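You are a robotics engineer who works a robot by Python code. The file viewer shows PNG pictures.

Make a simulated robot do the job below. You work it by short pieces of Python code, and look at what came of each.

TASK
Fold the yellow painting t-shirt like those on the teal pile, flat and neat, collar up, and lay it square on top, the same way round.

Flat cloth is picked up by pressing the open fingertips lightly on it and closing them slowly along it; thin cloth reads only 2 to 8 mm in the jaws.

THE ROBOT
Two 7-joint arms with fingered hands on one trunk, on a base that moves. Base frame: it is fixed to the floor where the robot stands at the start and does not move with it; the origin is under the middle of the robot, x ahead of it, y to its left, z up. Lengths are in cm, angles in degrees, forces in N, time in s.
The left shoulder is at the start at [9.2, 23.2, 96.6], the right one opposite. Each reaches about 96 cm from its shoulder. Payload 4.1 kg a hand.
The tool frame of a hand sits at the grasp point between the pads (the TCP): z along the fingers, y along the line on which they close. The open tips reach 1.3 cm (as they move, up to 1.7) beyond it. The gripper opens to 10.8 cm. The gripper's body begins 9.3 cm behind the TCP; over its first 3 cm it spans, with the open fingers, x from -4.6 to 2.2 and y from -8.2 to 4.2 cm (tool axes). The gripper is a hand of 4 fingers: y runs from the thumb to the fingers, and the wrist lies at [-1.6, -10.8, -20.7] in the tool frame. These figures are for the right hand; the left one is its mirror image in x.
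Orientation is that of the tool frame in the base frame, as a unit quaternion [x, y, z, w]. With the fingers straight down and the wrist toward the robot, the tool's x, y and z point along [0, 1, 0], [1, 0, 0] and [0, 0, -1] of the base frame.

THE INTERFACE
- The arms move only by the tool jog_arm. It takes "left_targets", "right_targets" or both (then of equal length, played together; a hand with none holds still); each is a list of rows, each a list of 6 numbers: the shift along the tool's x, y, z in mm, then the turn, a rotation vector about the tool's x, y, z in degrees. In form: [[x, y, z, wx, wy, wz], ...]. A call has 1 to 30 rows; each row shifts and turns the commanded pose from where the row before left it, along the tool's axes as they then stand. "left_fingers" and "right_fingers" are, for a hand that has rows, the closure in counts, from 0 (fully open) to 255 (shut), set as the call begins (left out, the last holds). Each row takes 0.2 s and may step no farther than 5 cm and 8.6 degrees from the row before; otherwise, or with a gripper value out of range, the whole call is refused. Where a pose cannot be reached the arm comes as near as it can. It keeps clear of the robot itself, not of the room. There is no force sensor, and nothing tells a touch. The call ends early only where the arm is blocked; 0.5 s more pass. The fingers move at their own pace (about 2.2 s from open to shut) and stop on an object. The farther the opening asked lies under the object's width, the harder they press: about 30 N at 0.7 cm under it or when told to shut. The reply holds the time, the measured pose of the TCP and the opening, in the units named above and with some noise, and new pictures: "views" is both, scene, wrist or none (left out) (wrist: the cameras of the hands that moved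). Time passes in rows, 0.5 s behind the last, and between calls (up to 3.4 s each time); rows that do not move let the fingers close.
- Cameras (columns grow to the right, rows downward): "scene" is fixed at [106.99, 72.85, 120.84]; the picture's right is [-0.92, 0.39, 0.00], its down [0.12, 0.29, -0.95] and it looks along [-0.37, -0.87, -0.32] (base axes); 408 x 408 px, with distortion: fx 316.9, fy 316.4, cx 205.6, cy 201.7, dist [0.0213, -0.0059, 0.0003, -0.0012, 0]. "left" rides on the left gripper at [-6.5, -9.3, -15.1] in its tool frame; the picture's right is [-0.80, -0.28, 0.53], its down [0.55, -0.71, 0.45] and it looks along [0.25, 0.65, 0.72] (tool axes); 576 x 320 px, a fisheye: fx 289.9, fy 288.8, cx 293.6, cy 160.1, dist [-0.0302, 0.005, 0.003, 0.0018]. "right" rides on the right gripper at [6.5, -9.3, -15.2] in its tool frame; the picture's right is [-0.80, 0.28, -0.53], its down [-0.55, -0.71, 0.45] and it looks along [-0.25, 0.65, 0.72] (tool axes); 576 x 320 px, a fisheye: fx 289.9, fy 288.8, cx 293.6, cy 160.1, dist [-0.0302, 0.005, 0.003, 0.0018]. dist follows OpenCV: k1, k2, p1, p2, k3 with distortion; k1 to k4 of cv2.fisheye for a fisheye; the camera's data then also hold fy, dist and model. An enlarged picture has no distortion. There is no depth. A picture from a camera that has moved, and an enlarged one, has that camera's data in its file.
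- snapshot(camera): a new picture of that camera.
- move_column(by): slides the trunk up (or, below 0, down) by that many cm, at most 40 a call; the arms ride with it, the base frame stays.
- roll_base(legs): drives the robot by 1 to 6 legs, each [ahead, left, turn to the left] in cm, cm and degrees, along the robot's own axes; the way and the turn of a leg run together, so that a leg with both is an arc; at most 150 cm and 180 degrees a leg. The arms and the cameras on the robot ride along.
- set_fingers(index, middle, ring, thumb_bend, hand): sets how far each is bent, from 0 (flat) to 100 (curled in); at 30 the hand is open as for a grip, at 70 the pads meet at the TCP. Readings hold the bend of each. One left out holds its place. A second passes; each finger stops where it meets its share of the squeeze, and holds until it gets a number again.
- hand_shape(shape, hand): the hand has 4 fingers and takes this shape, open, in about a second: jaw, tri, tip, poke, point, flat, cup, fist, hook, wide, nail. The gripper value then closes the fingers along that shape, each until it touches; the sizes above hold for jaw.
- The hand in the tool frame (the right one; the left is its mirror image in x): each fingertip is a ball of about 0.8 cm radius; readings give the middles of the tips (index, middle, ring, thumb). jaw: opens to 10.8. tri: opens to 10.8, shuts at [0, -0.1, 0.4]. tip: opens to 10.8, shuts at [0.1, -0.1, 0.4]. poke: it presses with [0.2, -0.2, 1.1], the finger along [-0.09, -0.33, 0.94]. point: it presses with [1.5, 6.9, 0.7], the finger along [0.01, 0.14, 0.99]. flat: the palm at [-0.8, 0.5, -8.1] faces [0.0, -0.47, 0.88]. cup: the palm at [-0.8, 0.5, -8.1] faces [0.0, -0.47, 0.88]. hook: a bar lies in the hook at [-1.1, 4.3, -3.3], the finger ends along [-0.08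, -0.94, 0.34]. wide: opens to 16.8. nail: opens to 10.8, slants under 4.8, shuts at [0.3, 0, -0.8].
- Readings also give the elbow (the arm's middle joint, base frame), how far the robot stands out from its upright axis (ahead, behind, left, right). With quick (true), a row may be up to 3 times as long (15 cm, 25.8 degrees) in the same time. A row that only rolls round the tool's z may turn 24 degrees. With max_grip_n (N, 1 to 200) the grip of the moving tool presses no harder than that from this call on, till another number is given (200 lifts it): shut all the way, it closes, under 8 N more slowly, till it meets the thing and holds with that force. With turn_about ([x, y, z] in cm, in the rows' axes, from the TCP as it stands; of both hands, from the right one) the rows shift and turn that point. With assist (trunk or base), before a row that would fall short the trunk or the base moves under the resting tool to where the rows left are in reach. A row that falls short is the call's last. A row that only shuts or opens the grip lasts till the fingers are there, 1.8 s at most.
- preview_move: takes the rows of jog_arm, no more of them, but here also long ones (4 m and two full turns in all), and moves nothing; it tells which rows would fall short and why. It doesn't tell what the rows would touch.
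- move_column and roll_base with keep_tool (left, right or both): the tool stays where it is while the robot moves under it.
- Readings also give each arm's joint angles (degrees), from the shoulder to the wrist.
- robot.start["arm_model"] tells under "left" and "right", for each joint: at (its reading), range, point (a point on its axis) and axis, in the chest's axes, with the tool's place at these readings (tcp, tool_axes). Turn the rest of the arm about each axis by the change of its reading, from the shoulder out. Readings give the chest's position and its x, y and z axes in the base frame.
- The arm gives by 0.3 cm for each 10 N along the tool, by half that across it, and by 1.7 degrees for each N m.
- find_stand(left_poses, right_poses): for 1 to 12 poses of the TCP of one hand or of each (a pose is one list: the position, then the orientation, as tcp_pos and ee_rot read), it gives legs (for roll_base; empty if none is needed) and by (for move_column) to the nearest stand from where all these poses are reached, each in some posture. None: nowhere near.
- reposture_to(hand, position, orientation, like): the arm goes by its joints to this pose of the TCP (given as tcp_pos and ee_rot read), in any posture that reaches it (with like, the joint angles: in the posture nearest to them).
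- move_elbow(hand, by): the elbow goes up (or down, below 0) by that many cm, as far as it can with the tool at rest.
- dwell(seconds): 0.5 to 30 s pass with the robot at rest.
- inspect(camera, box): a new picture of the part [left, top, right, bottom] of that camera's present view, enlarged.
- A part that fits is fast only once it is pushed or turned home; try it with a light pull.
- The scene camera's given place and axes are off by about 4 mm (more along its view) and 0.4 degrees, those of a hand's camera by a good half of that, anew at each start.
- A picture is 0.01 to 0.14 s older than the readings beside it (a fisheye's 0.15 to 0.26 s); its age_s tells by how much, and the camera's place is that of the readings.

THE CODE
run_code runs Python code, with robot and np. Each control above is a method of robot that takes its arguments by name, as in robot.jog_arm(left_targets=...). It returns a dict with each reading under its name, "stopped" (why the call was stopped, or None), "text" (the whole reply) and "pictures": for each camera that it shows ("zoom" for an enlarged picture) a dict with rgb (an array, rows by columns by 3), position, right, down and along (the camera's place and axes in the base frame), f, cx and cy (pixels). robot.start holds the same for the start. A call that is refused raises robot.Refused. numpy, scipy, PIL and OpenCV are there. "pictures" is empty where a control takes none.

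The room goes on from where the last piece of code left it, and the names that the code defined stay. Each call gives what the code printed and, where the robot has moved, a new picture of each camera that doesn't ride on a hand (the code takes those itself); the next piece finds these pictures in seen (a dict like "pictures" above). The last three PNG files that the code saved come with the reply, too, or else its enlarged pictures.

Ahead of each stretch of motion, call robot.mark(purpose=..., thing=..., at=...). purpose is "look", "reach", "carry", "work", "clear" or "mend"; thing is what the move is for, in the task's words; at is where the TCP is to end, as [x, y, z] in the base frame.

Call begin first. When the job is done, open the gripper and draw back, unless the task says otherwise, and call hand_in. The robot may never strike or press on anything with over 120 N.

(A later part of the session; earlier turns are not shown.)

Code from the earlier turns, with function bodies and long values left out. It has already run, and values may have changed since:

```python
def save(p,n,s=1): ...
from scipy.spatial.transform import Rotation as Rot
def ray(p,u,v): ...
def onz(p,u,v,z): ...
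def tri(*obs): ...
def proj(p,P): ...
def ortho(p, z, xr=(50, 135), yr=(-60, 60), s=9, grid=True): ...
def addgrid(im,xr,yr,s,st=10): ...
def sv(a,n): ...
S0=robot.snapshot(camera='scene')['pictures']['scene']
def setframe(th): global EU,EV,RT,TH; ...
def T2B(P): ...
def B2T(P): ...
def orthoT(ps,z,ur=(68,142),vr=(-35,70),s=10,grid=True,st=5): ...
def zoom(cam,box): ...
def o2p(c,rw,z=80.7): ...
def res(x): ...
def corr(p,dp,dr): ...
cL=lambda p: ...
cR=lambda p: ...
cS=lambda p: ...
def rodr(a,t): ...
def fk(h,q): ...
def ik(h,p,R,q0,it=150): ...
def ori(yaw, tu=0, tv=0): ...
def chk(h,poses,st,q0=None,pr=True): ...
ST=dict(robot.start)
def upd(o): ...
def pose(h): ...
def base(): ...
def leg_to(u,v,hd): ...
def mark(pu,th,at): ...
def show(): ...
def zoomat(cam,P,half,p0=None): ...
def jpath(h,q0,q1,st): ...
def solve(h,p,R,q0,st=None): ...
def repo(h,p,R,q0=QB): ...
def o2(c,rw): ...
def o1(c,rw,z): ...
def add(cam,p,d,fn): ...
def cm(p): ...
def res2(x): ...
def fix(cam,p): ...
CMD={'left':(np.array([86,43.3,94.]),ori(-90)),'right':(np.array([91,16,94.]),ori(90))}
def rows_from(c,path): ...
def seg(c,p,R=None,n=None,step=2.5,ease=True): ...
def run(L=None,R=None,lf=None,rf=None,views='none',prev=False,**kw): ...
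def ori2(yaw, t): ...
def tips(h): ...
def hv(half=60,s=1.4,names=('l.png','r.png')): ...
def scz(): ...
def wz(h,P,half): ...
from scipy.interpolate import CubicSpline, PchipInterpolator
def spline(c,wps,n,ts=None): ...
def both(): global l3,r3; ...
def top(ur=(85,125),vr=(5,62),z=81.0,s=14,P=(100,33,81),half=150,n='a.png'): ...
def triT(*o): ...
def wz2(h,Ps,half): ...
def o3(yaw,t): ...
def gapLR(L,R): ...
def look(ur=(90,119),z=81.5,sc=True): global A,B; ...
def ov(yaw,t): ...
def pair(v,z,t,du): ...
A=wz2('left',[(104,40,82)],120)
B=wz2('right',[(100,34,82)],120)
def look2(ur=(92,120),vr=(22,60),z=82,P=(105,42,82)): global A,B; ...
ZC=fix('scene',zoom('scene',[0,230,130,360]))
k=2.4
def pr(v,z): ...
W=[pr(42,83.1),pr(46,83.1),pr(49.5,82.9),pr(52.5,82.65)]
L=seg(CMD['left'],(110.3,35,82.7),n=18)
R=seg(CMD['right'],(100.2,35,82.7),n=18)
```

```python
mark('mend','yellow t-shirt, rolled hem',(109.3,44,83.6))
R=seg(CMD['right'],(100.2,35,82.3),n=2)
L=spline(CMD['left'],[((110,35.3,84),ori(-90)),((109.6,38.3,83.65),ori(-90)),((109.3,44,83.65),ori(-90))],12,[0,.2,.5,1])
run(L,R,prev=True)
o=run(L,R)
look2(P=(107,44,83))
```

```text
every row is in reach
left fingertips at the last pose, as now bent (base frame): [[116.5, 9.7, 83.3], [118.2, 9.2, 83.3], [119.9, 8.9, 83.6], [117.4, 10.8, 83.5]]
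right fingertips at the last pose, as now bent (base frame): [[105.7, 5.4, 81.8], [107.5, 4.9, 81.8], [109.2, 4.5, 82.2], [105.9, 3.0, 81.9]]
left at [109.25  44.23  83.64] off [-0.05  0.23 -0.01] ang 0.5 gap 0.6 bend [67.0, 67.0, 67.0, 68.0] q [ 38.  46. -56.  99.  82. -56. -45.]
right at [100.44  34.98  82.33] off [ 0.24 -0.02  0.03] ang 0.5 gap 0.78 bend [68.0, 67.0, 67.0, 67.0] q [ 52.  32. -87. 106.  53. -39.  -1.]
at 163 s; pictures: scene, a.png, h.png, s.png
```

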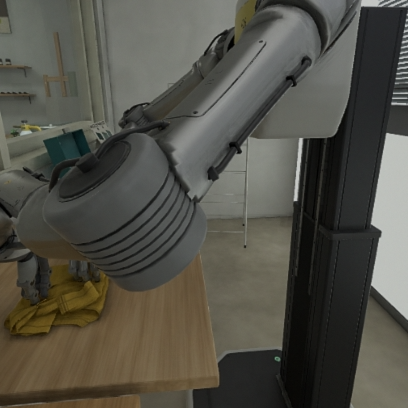

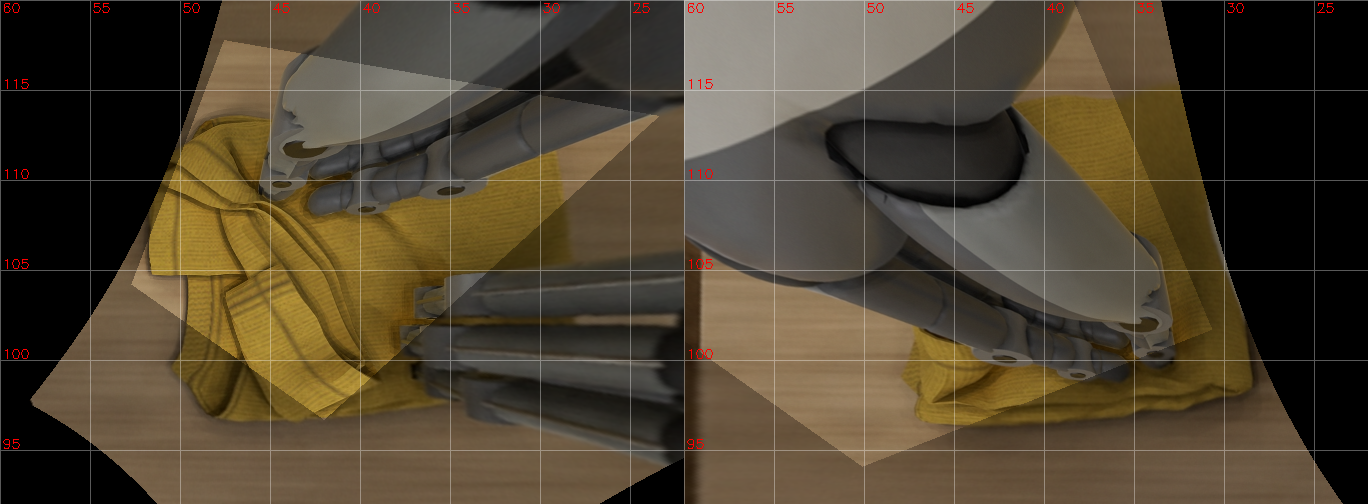

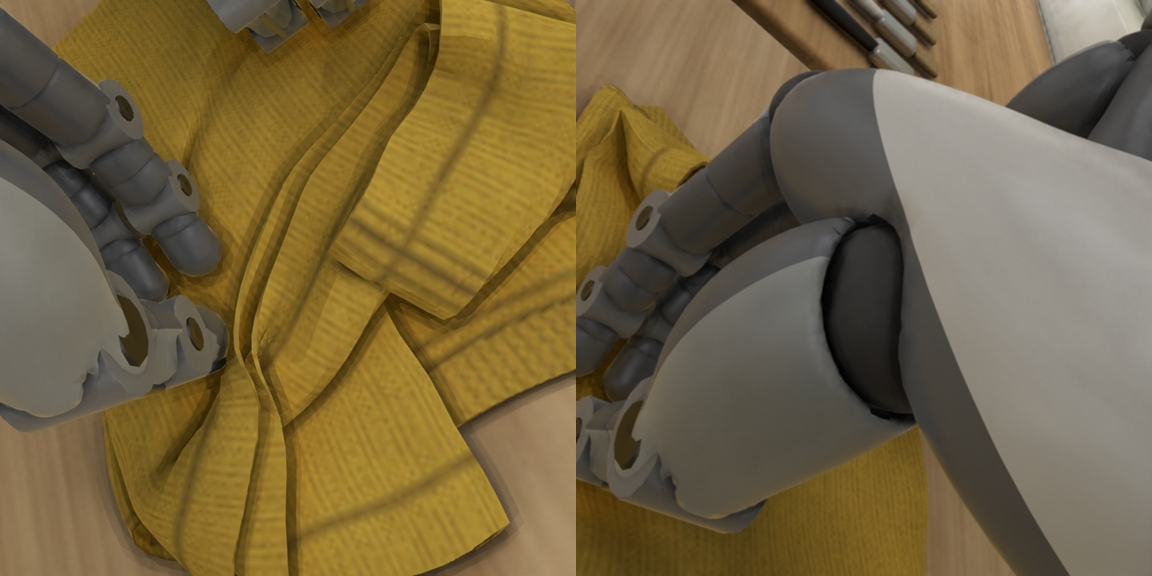

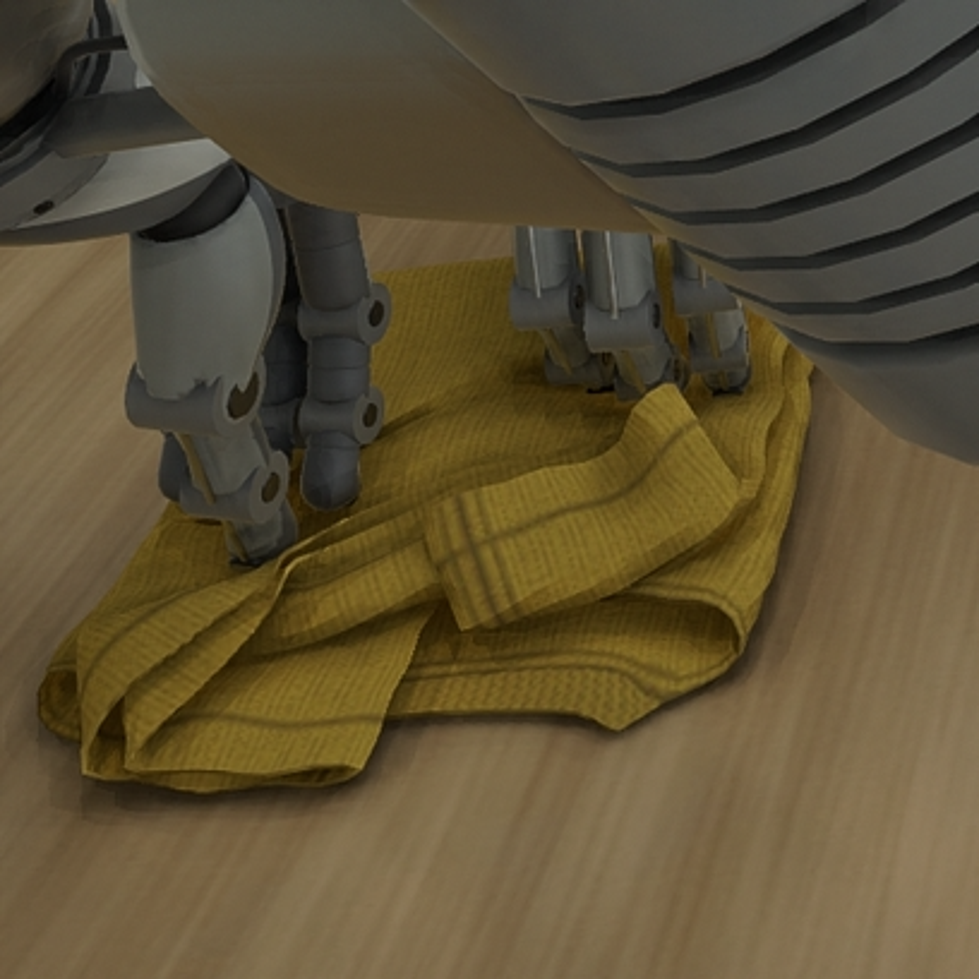

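View /workdir/runs/start0/b.png

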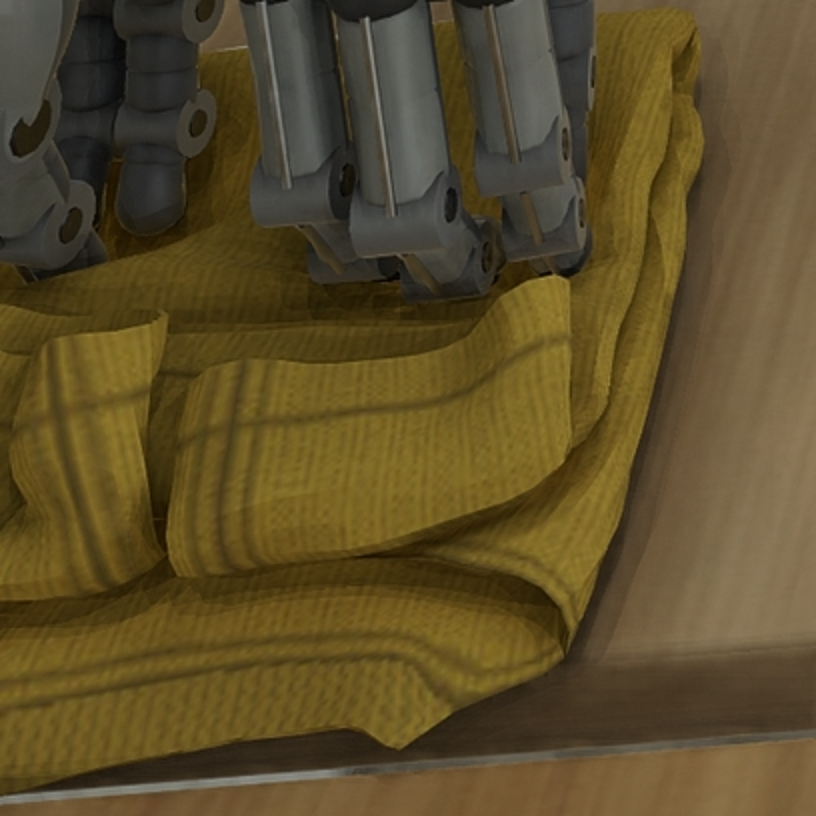

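```python
mark('mend','yellow t-shirt, rolled hem',(99.9,48.5,83.2))
L=spline(CMD['left'],[((109.2,47.3,83.3),ori(-90)),((109.2,48.3,82.9),ori(-90)),((109.2,48.3,82.0),ori(-90))],8,[0,.5,.75,1])
o=run(L,None)
R=spline(CMD['right'],[((100.0,35.2,83.9),ori(90)),((99.7,37.5,83.6),ori(90)),((99.7,43.5,83.55),ori(90)),((99.9,48,83.1),ori(90))],17,[0,.15,.33,.7,1])
run(None,R,prev=True)
o=run(None,R)
look2(P=(104,46,83))
```

```text
left at [109.37  48.35  82.03] off [0.17 0.05 0.03] ang 0.5 gap 0.61 bend [68.0, 68.0, 67.0, 68.0] q [ 36.  48. -55.  96.  86. -55. -53.]
every row is in reach
right fingertips at the last pose, as now bent (base frame): [[109.3, 18.0, 82.5], [111.1, 17.4, 82.6], [112.7, 17.0, 83.0], [109.4, 15.4, 82.6]]
right at [100.07  48.12  82.91] off [ 0.17  0.12 -0.19] ang 0.5 gap 0.9 bend [68.0, 67.0, 67.0, 66.0] q [ 55.  14. -86.  92.  52. -43.   4.]
at 169 s; pictures: scene, a.png, h.png, s.png
```

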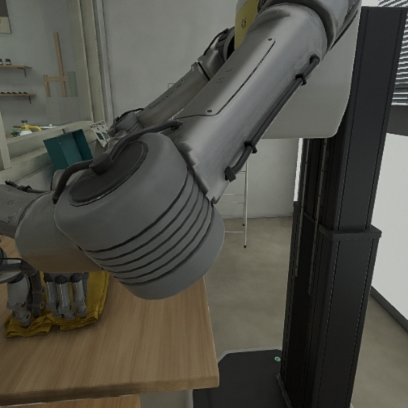

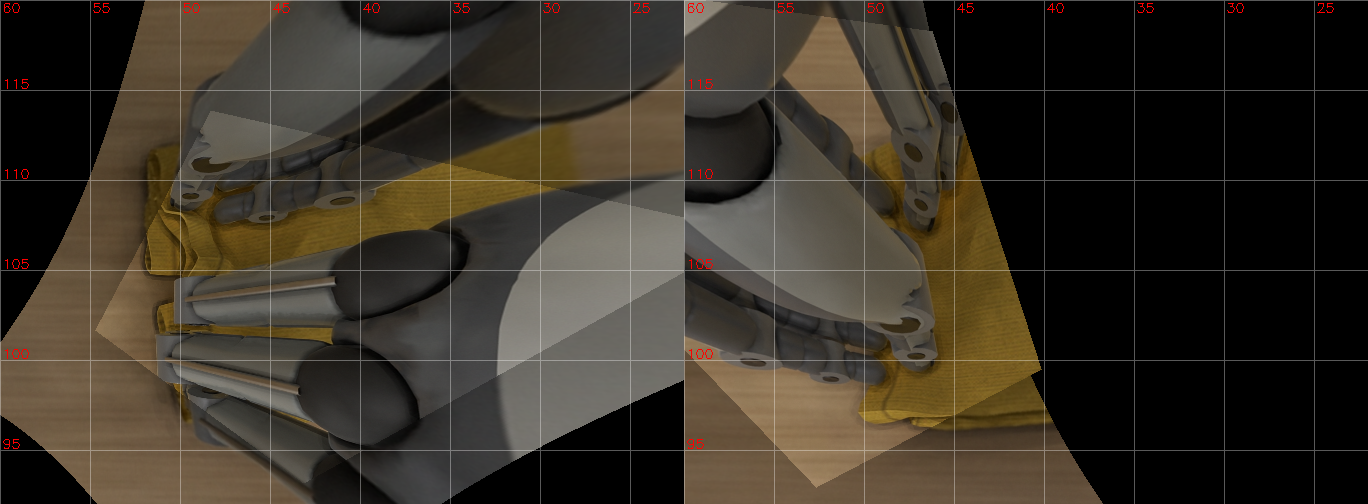

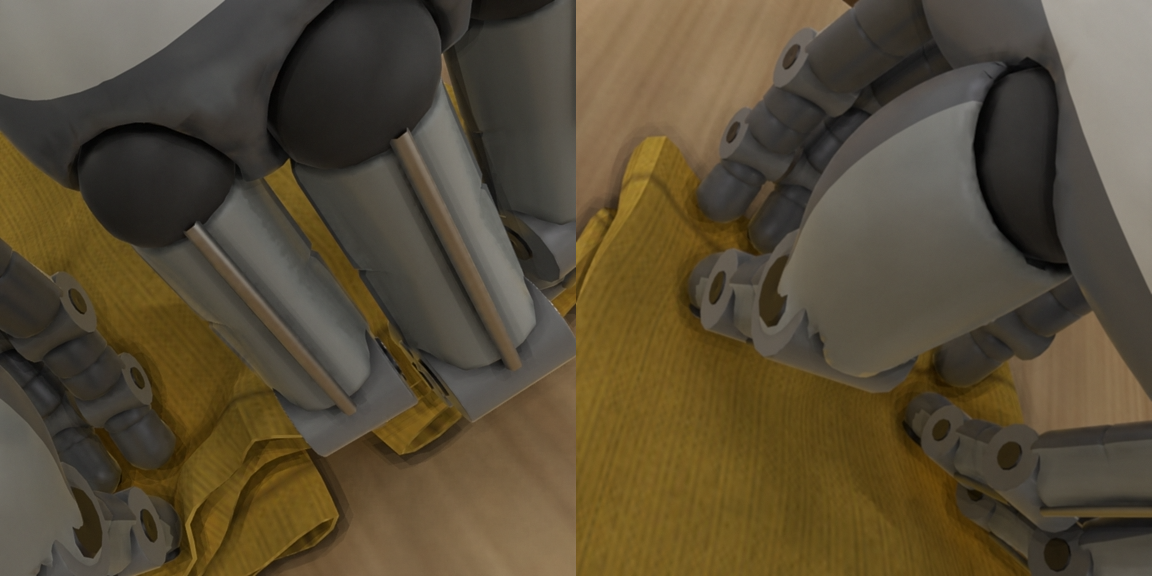

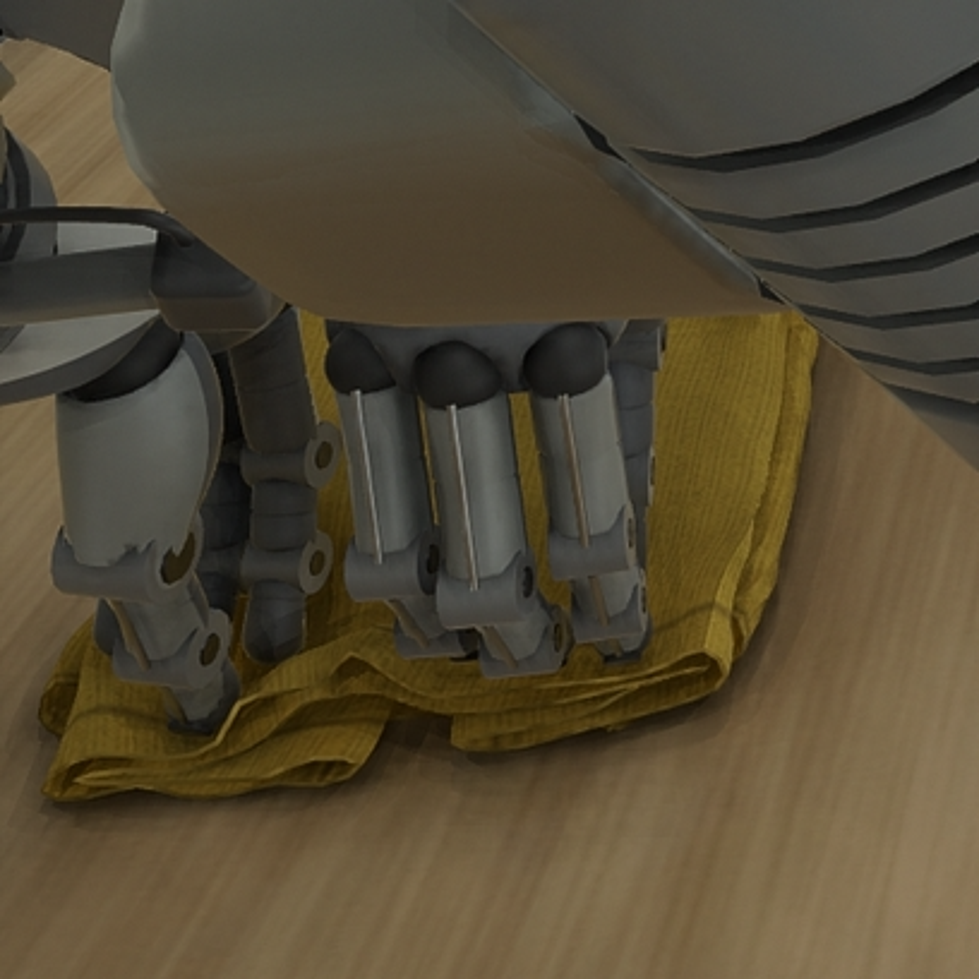

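```python
def pf(c,psi,t,hw=5.5):
    Rz=Rot.from_euler('z',psi,degrees=True).as_matrix();c=np.array(c,float);w=Rz[:,0]
    return (c+hw*w,Rz@ov(-90,t)),(c-hw*w,Rz@ov(90,t))
def pspl(W,n,ts=None):
    # W: list of (centre,psi,tilt); first one is the start
    X=np.array([np.r_[w[0],w[1],w[2]] for w in W],float);ts=np.linspace(0,1,len(W)) if ts is None else ts
    s=np.arange(1,n+1)/n;s=.6*s+.4*(1-np.cos(np.pi*s))/2;f=PchipInterpolator(ts,X)
    P=[pf(f(t)[:3],f(t)[3],f(t)[4]) for t in s];return [p[0] for p in P],[p[1] for p in P]
mark('reach','folded yellow t-shirt, folded end',(111.4,30.5,88))
w=pf((105.9,30.5,88),0,-18)
L=spline(CMD['left'],[((109.6,48.3,85.8),ori(-90)),((111,40,89),ov(-90,-8)),w[0]],15,[0,.25,.6,1])
R=spline(CMD['right'],[((100,48.1,86),ori(90)),((100.2,40,89),ov(90,-8)),w[1]],15,[0,.25,.6,1])
run(L,R,prev=True)
o=run(L[:3],R[:3]);o=run(L[3:],R[3:],lf=182,rf=182)
look2(P=(105,34,82))
sv(orthoT(scz(),81.5,(88,122),(20,60),22),'b.png')
```

```text
every row is in reach
left fingertips at the last pose, as now bent (base frame): [[114.3, -4.0, 87.3], [116.1, -4.6, 87.2], [117.7, -5.2, 87.6], [115.8, -2.2, 88.1]]
right fingertips at the last pose, as now bent (base frame): [[104.6, 1.2, 87.9], [106.4, 0.7, 87.8], [108.0, 0.1, 88.3], [104.8, -1.3, 87.2]]
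left at [109.46  48.38  84.51] off [ 0.05  0.08 -0.08] ang 0.5 gap 0.77 bend [68.0, 67.0, 67.0, 68.0] q [ 37.  50. -54.  99.  86. -57. -50.]
right at [100.21  48.07  84.8 ] off [ 0.26 -0.02 -0.22] ang 0.5 gap 0.9 bend [68.0, 67.0, 67.0, 66.0] q [ 56.  14. -85.  95.  52. -45.   5.]
left at [111.38  30.51  87.98] off [-0.02  0.01 -0.02] ang 0.3 gap 3.01 bend [59.0, 59.0, 58.0, 59.0] q [ 54.  27. -67.  94.  66. -71. -19.]
right at [100.49  30.68  87.88] off [ 0.09  0.18 -0.12] ang 0.5 gap 3.12 bend [59.0, 59.0, 59.0, 58.0] q [ 50.  46. -84. 115.  68. -21. -17.]
at 173 s; pictures: scene, h.png, s.png, b.png
```

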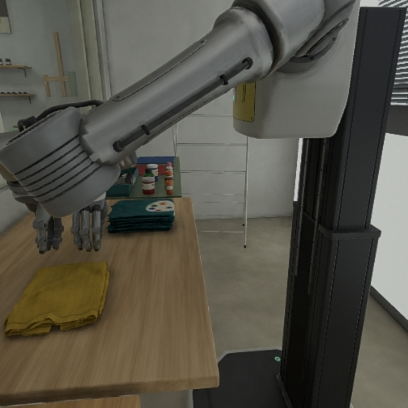

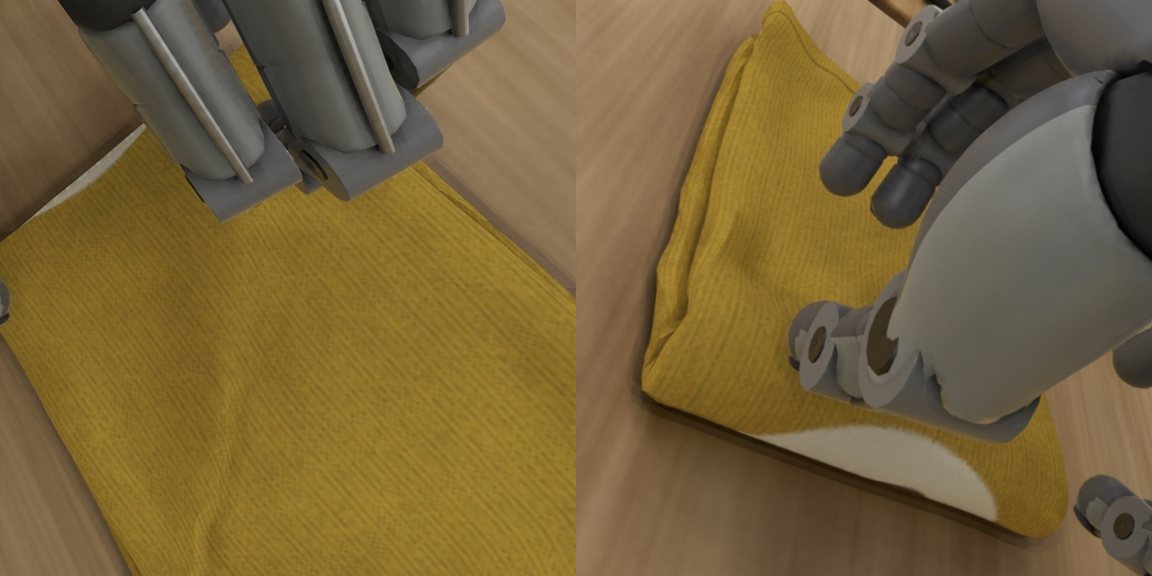

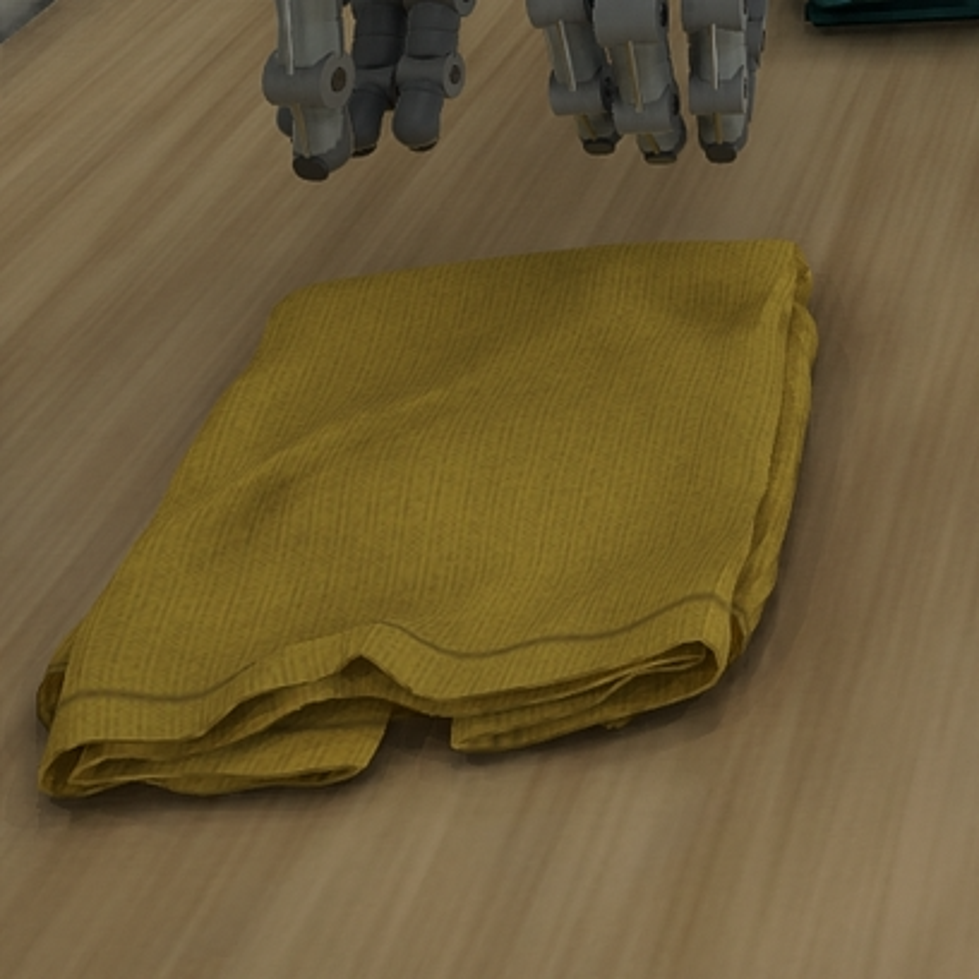

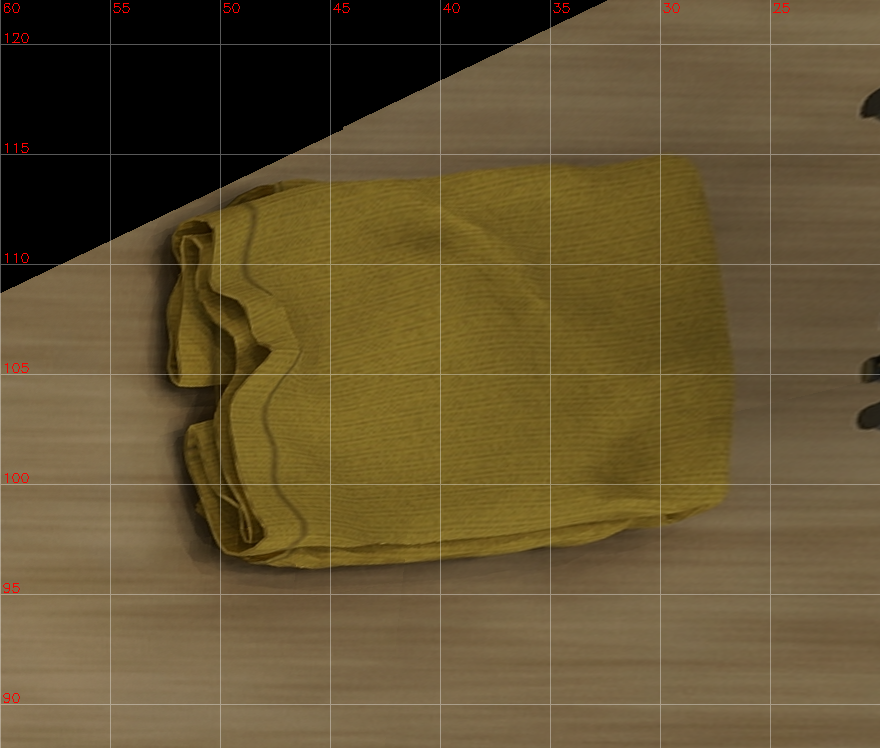

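```python
sv(np.hstack([orthoT(A,82,(94,118),(24,42),30),orthoT(B,81.0,(94,118),(24,42),30)]),'a.png')
b=base()
Wc=[((106.3,30,82),0,-18),((106,35,92),0,0),((105.5,38,104),5,20),((103,30,111),45,35),((104,15,111),90,40)]
P=[pf(*w) for w in Wc];chk('left',[p[0] for p in P],b,ST['left_joint angles']);chk('right',[p[1] for p in P],b,ST['right_joint angles'])
for st in [(36,2,0,132),(40,0,0,132),(36,0,0,125)]:
    print(st)
    Wd=[((110,-1,106.5),90,35),((98,-1,103),90,40),((90,-1,96),90,45),((82.5,-1,89),90,48)]
    P=[pf(*w) for w in Wd];chk('left',[p[0] for p in P],st,[40,40,-50,100,40,-50,30]);chk('right',[p[1] for p in P],st,[60,40,-60,90,120,-60,-100])
print('rack foot',B2T(onz(fix('scene',S0),245,246,0)))
```

```text
l [112.  30.  82.] [ 55.  25. -73.  87.  67. -64. -21.] err 0.0 0.0 margin 48 elbow [ 94.  61. 112.]
l [112.  35.  92.] [ 52.  42. -60. 103.  83. -58. -30.] err 0.0 0.0 margin 41 elbow [ 91.  72. 115.]
l [111.  38. 104.] [ 42.  51. -38. 113.  98. -56. -34.] err 0.0 0.0 margin 31 elbow [ 86.  78. 115.]
l [107.  34. 111.] [ 27.  44. -43. 139.  17. -52.  38.] err 0.0 0.0 margin 5 elbow [ 79.  77. 106.]
l [104.  20. 111.] [ 20.  -9. -59. 116. -54. -89.  47.] err 0.0 0.0 margin 14 elbow [74. 44. 96.]
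r [101.  30.  82.] [ 43.  42. -76. 108.  78. -26. -32.] err 0.0 0.0 margin 36 elbow [ 87. -15. 110.]
r [100.  35.  92.] [ 53.  34. -73. 117.  60. -55.  -0.] err 0.0 0.0 margin 27 elbow [ 93.  -9. 113.]
r [100.  38. 104.] [ 84.  29. -79. 116.  82. -68.  10.] err 0.0 0.0 margin 28 elbow [101.   0. 130.]
r [ 99.  26. 111.] [ 99.  41. -85. 129.  98. -73. -28.] err 0.0 0.0 margin 15 elbow [ 98.  -4. 142.]
r [104.  10. 111.] [ 91.  69. -86. 141.  91. -75. -90.] err 0.0 0.0 margin 3 elbow [ 89. -21. 142.]
(36, 2, 0, 132)
l [110.   4. 106.] [ 41.  15. -46.  96. -20. -72.  63.] err 0.0 0.0 margin 38 elbow [ 71.  31. 103.]
l [ 98.   4. 103.] [ 22.  12. -49. 111. -40. -72.  60.] err 0.0 0.0 margin 33 elbow [60. 30. 96.]
l [90.  4. 96.] [  7.  13. -54. 110. -60. -62.  71.] err 0.0 0.0 margin 34 elbow [49. 32. 93.]
l [82.  4. 89.] [ -3.  16. -59. 104. -79. -59.  89.] err 0.0 0.0 margin 39 elbow [42. 34. 93.]
r [110.  -6. 106.] [  89.   33.  -82.   77.   98.  -83. -120.] err 0.0 0.0 margin 32 elbow [ 82. -29. 134.]
r [ 98.  -6. 103.] [ 87.  44. -88. 112.  86. -74. -95.] err 0.0 0.0 margin 32 elbow [ 80. -36. 134.]
r [90. -6. 96.] [ 77.  44. -93. 126.  64. -74. -77.] err 0.0 0.0 margin 18 elbow [ 79. -38. 128.]
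r [82. -6. 89.] [ 64.  40. -99. 132.  44. -80. -67.] err 0.0 0.0 margin 12 elbow [ 77. -38. 119.]
(40, 0, 0, 132)
l [110.   4. 106.] [ 35.  16. -44. 105. -22. -75.  59.] err 0.0 0.0 margin 39 elbow [ 72.  30. 101.]
l [ 98.   4. 103.] [ 16.  12. -48. 118. -42. -72.  55.] err 0.0 0.0 margin 26 elbow [60. 29. 94.]
l [90.  4. 96.] [ -0.  15. -54. 115. -64. -60.  70.] err 0.0 0.0 margin 29 elbow [49. 31. 92.]
l [82.  4. 89.] [ -8.  20. -60. 108. -83. -59.  91.] err 0.0 0.0 margin 36 elbow [42. 34. 93.]
r [110.  -6. 106.] [  90.   35.  -84.   87.   98.  -81. -112.] err 0.0 0.0 margin 34 elbow [ 86. -32. 135.]
r [ 98.  -6. 103.] [ 88.  43. -90. 118.  85. -73. -87.] err 0.0 0.0 margin 26 elbow [ 85. -37. 135.]
r [90. -6. 96.] [ 78.  41. -96. 131.  62. -76. -69.] err 0.0 0.0 margin 13 elbow [ 84. -38. 128.]
r [82. -6. 89.] [  66.   36. -103.  135.   42.  -83.  -59.] err 0.0 0.0 margin 9 elbow [ 82. -37. 119.]
(36, 0, 0, 125)
l [110.   4. 106.] [ 46.  20. -44. 103. -12. -79.  59.] err 0.0 0.0 margin 36 elbow [ 74.  30. 100.]
l [ 98.   4. 103.] [ 26.  11. -44. 119. -33. -80.  50.] err 0.0 0.0 margin 25 elbow [63. 27. 90.]
l [90.  4. 96.] [  8.  11. -51. 121. -53. -67.  57.] err 0.0 0.0 margin 23 elbow [51. 29. 86.]
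l [82.  4. 89.] [ -5.  16. -56. 117. -72. -59.  74.] err 0.0 0.0 margin 27 elbow [41. 32. 86.]
r [110.  -6. 106.] [  96.   32.  -82.   74.  103.  -87. -120.] err 0.0 0.0 margin 28 elbow [ 82. -29. 131.]
r [ 98.  -6. 103.] [ 95.  44. -87. 111.  95. -76. -95.] err 0.0 0.0 margin 33 elbow [ 80. -36. 133.]
r [90. -6. 96.] [ 88.  44. -92. 129.  75. -74. -75.] err 0.0 0.0 margin 15 elbow [ 80. -38. 128.]
r [82. -6. 89.] [  78.   40. -100.  137.   55.  -78.  -61.] err 0.0 0.0 margin 7 elbow [ 80. -37. 121.]
rack foot [  23.7594646 -138.1776346    0.       ]
at 173 s; pictures: a.png
```

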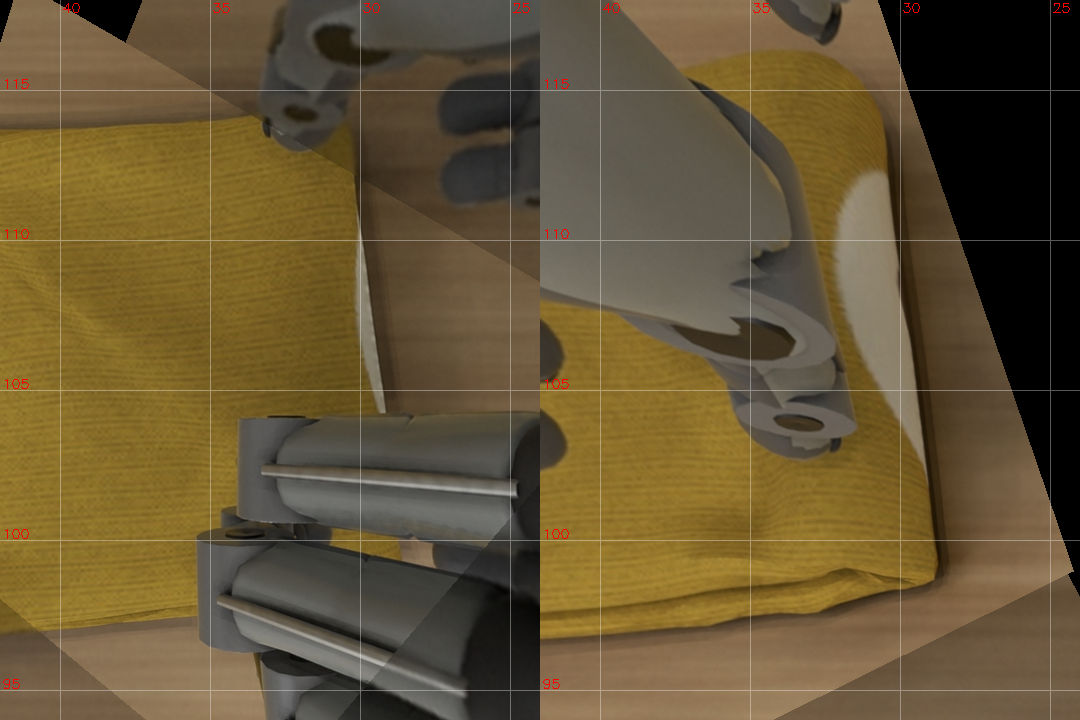

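```python
mark('reach','folded yellow t-shirt, folded end',(111.6,31.2,82.2))
L,R=pspl([((105.9,30.5,88),0,-18),((106.2,30.6,84.2),5.5,-18),((106.2,30.7,82.22),6,-18)],8)
o=run(L,R);print(tips('left'));print(tips('right'))
hv(80)
```

```text
left at [111.7   31.26  82.21] off [ 0.03 -0.01 -0.01] ang 0.4 gap 3.02 bend [59.0, 59.0, 58.0, 59.0] q [ 50.  25. -68.  88.  61. -66. -17.]
right at [100.9   30.22  82.2 ] off [ 0.17  0.1  -0.02] ang 0.5 gap 3.12 bend [59.0, 59.0, 59.0, 58.0] q [ 52.  41. -86. 104.  98. -21. -50.]
[[111.06  29.1   81.09]
 [112.91  29.37  81.18]
 [114.63  29.34  81.42]
 [111.66  33.76  82.75]]
[[ 99.75  32.41  82.48]
 [101.64  32.69  82.5 ]
 [103.34  32.83  83.01]
 [101.23  28.15  81.24]]
at 176 s; pictures: scene, h.png
```

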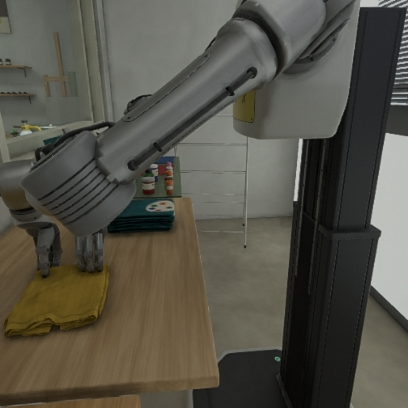

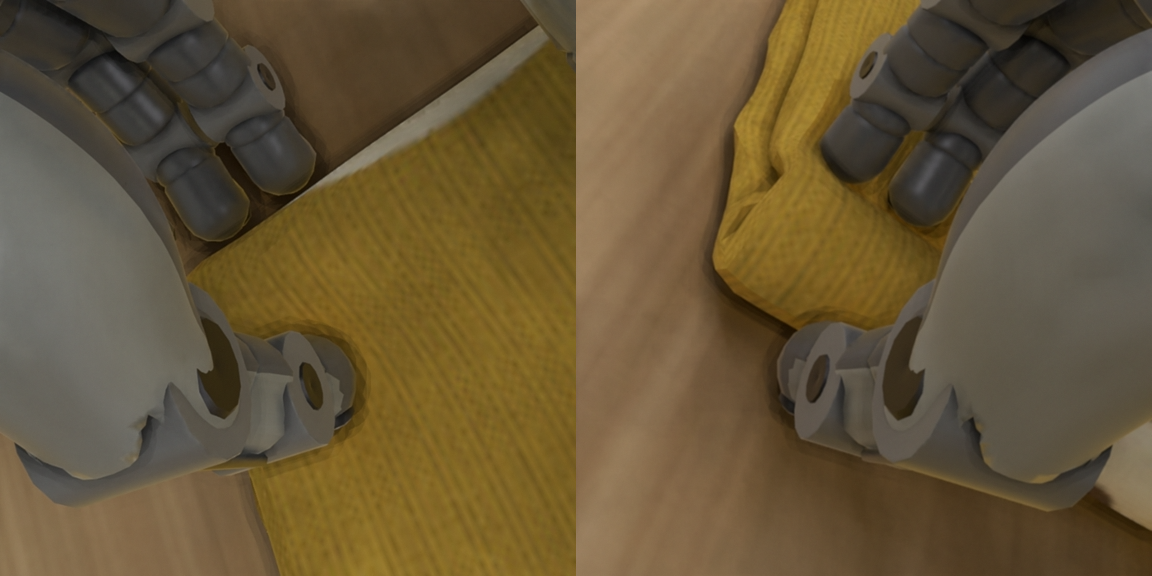

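```python
mark('carry','folded yellow t-shirt, take it up',(111.6,31.2,81.9))
L,R=pspl([((106.2,30.7,82.22),6,-18),((106.2,30.7,81.87),6,-17)],4)
o=run(L+L[-1:]*3,R+R[-1:]*3,lf=255,rf=255);print(tips('left'));print(tips('right'))
hv(80)
save(zoom('scene',[0,230,130,360]),'s.png',2.4)
```

```text
left at [111.7   31.33  81.97] off [0.03 0.05 0.1 ] ang 0.4 gap 0.01 bend [68.0, 70.0, 71.0, 70.0] q [ 50.  25. -68.  88.  61. -65. -18.]
right at [100.77  30.12  81.99] off [ 0.04 -0.01  0.12] ang 0.4 gap 0.0 bend [69.0, 69.0, 71.0, 70.0] q [ 53.  41. -88. 104.  96. -20. -48.]
[[110.82  30.81  81.33]
 [112.66  31.17  81.31]
 [114.46  31.38  81.91]
 [111.55  33.01  81.98]]
[[ 99.69  30.46  81.61]
 [101.64  31.08  81.8 ]
 [103.47  30.68  81.94]
 [100.93  28.87  81.19]]
at 179 s; pictures: scene, h.png, s.png
```

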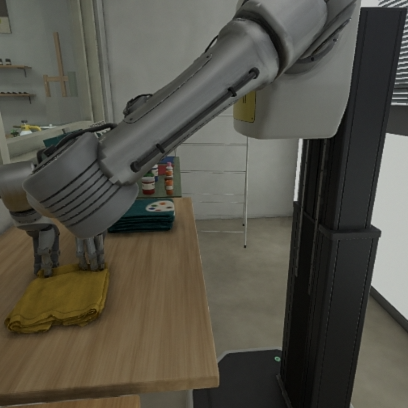

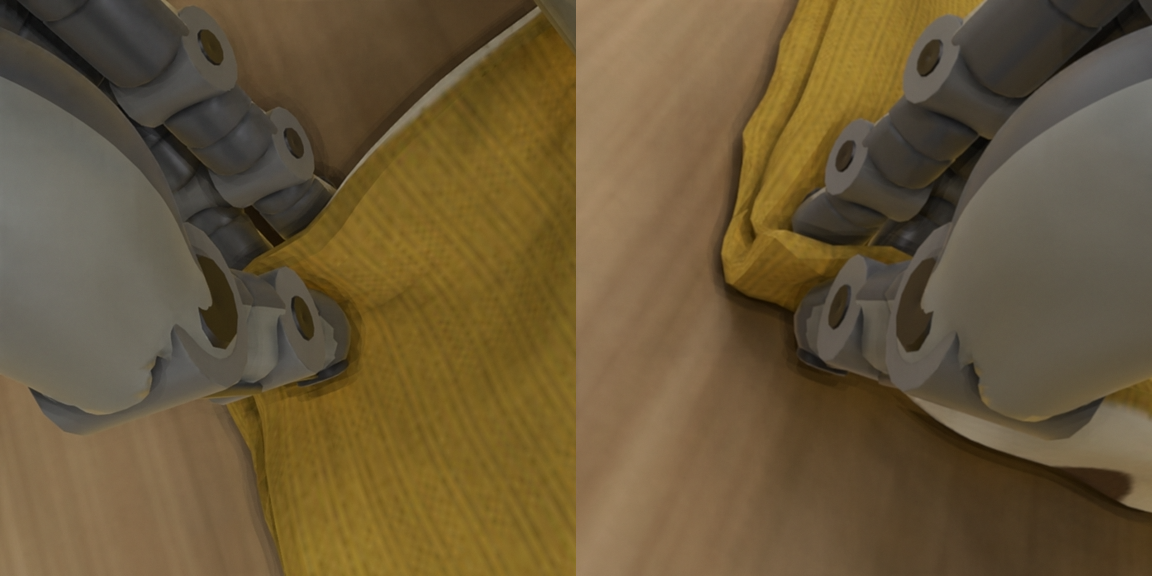

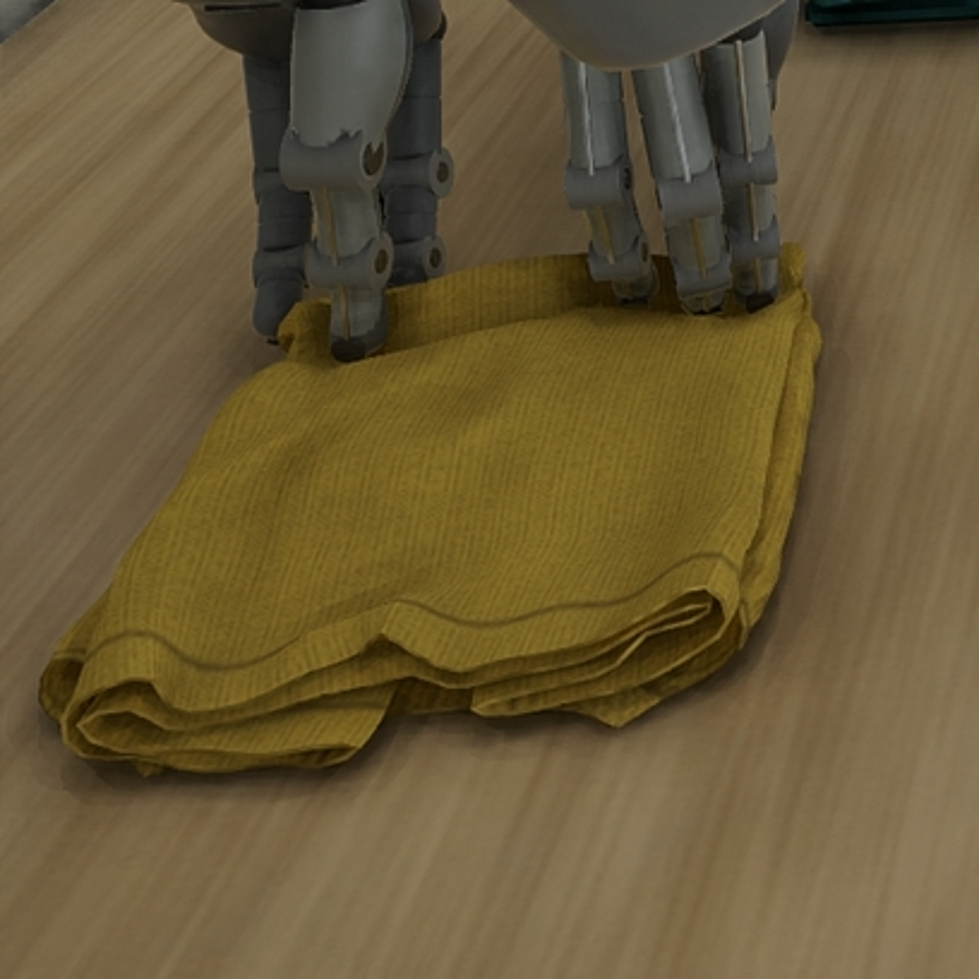

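```python
mark('carry','folded yellow t-shirt',(111.4,35.5,92))
L,R=pspl([((106.2,30.7,81.87),6,-17),((106.1,31.3,84.5),6,-15),((105.8,35,92),6,-4)],12,[0,.3,1])
o=run(L,R)
both()
save(zoom('scene',[0,180,170,350]),'s.png',2.4)
```

```text
left at [111.31  35.79  91.92] off [ 0.04  0.21 -0.08] ang 0.3 gap 0.01 bend [69.0, 70.0, 72.0, 69.0] q [ 48.  40. -58. 105.  72. -62. -21.]
right at [100.61  34.6   91.95] off [ 0.28  0.17 -0.05] ang 0.5 gap 0.0 bend [69.0, 71.0, 73.0, 70.0] q [ 64.  39. -89. 116.  65. -35.  -3.]
at 182 s; pictures: scene, lr.png, s.png
```

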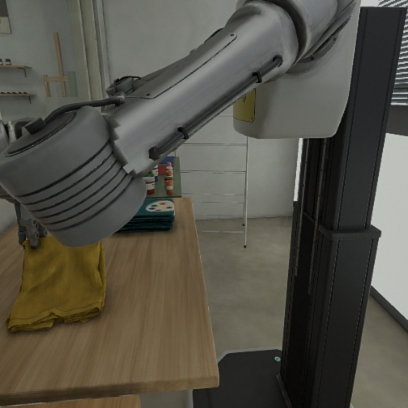

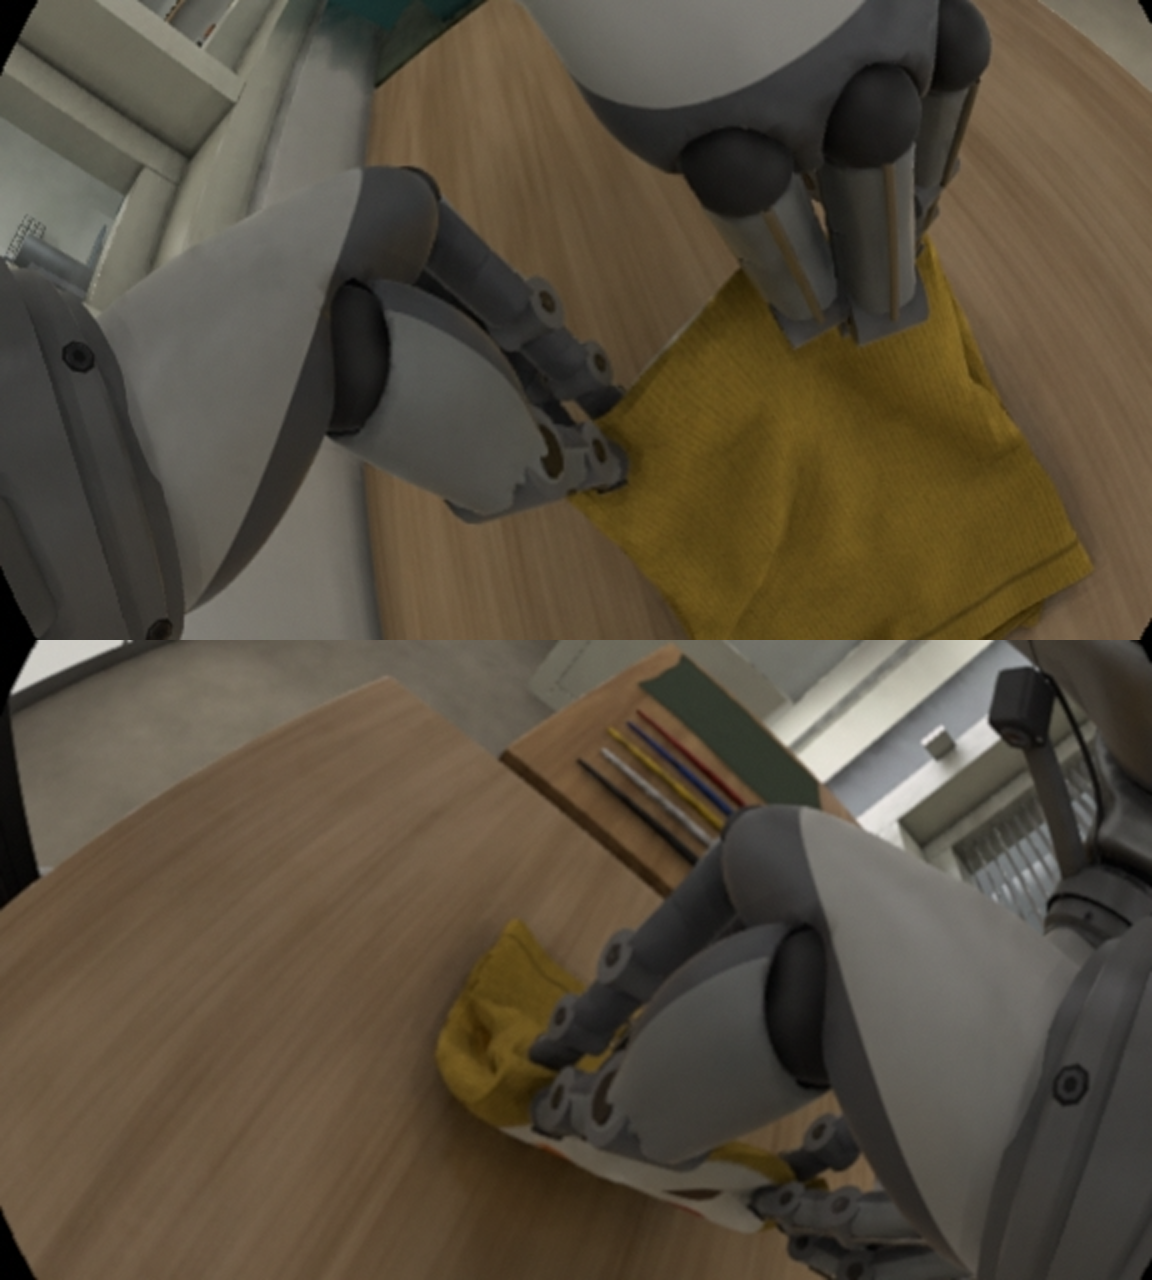

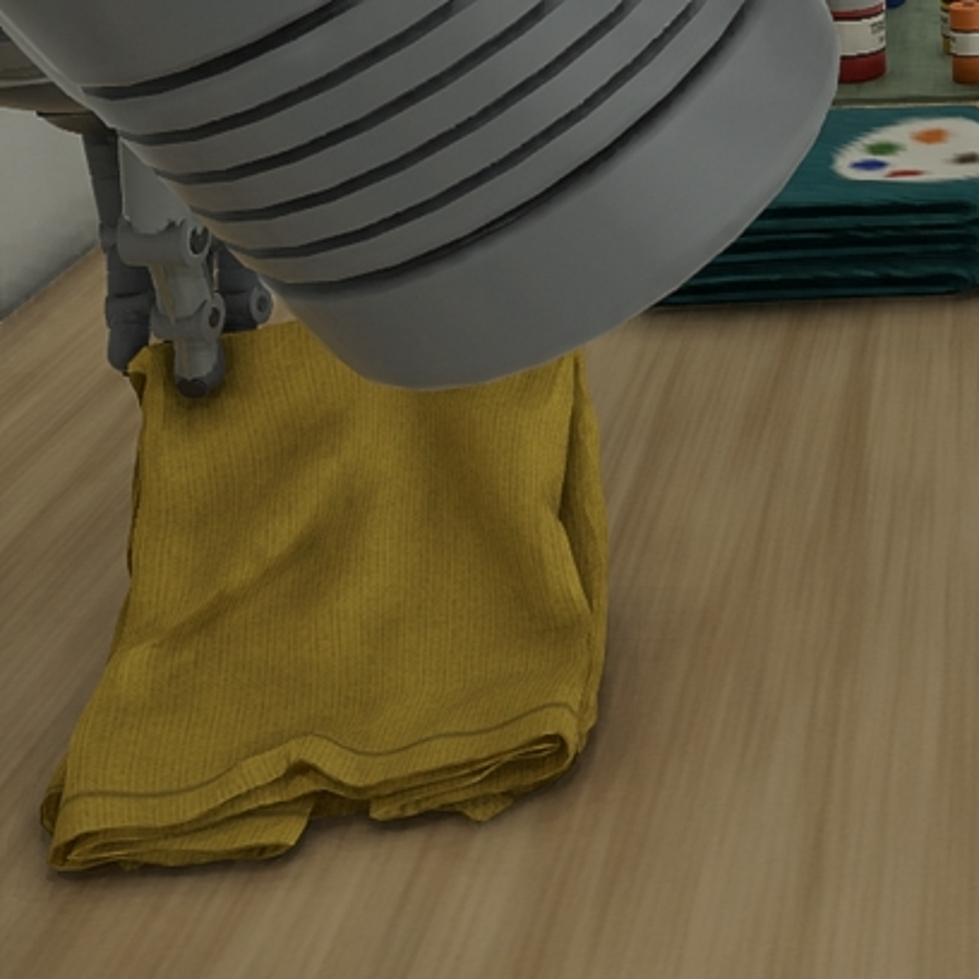

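```python
mark('carry','folded yellow t-shirt',(110.5,41,111))
L,R=pspl([((105.8,35,92),6,-4),((105.4,39.5,100),7,5),((105.2,40,106),11,10),((105.2,39,111),20,13)],18,[0,.42,.72,1])
run(L,R,prev=True)
o=run(L,R)
both()
save(zoom('scene',[0,90,240,330]),'s.png',2.4)
```

```text
every row is in reach
left fingertips at the last pose, as now bent (base frame): [[116.5, 6.3, 110.6], [118.6, 6.2, 110.5], [120.2, 6.9, 111.0], [117.4, 8.0, 110.3]]
right fingertips at the last pose, as now bent (base frame): [[105.7, 6.5, 110.3], [108.0, 6.7, 110.4], [109.4, 6.3, 111.0], [106.7, 5.0, 110.8]]
left at [110.39  41.12 110.88] off [ 0.02  0.24 -0.12] ang 0.4 gap 0.01 bend [69.0, 69.0, 72.0, 69.0] q [ 45.  58. -38. 125.  81. -56.  -4.]
right at [100.12  37.44 110.84] off [ 0.09  0.32 -0.16] ang 0.3 gap 0.0 bend [69.0, 71.0, 73.0, 70.0] q [ 91.  35. -78. 118.  96. -60. -10.]
at 187 s; pictures: scene, lr.png, s.png
```

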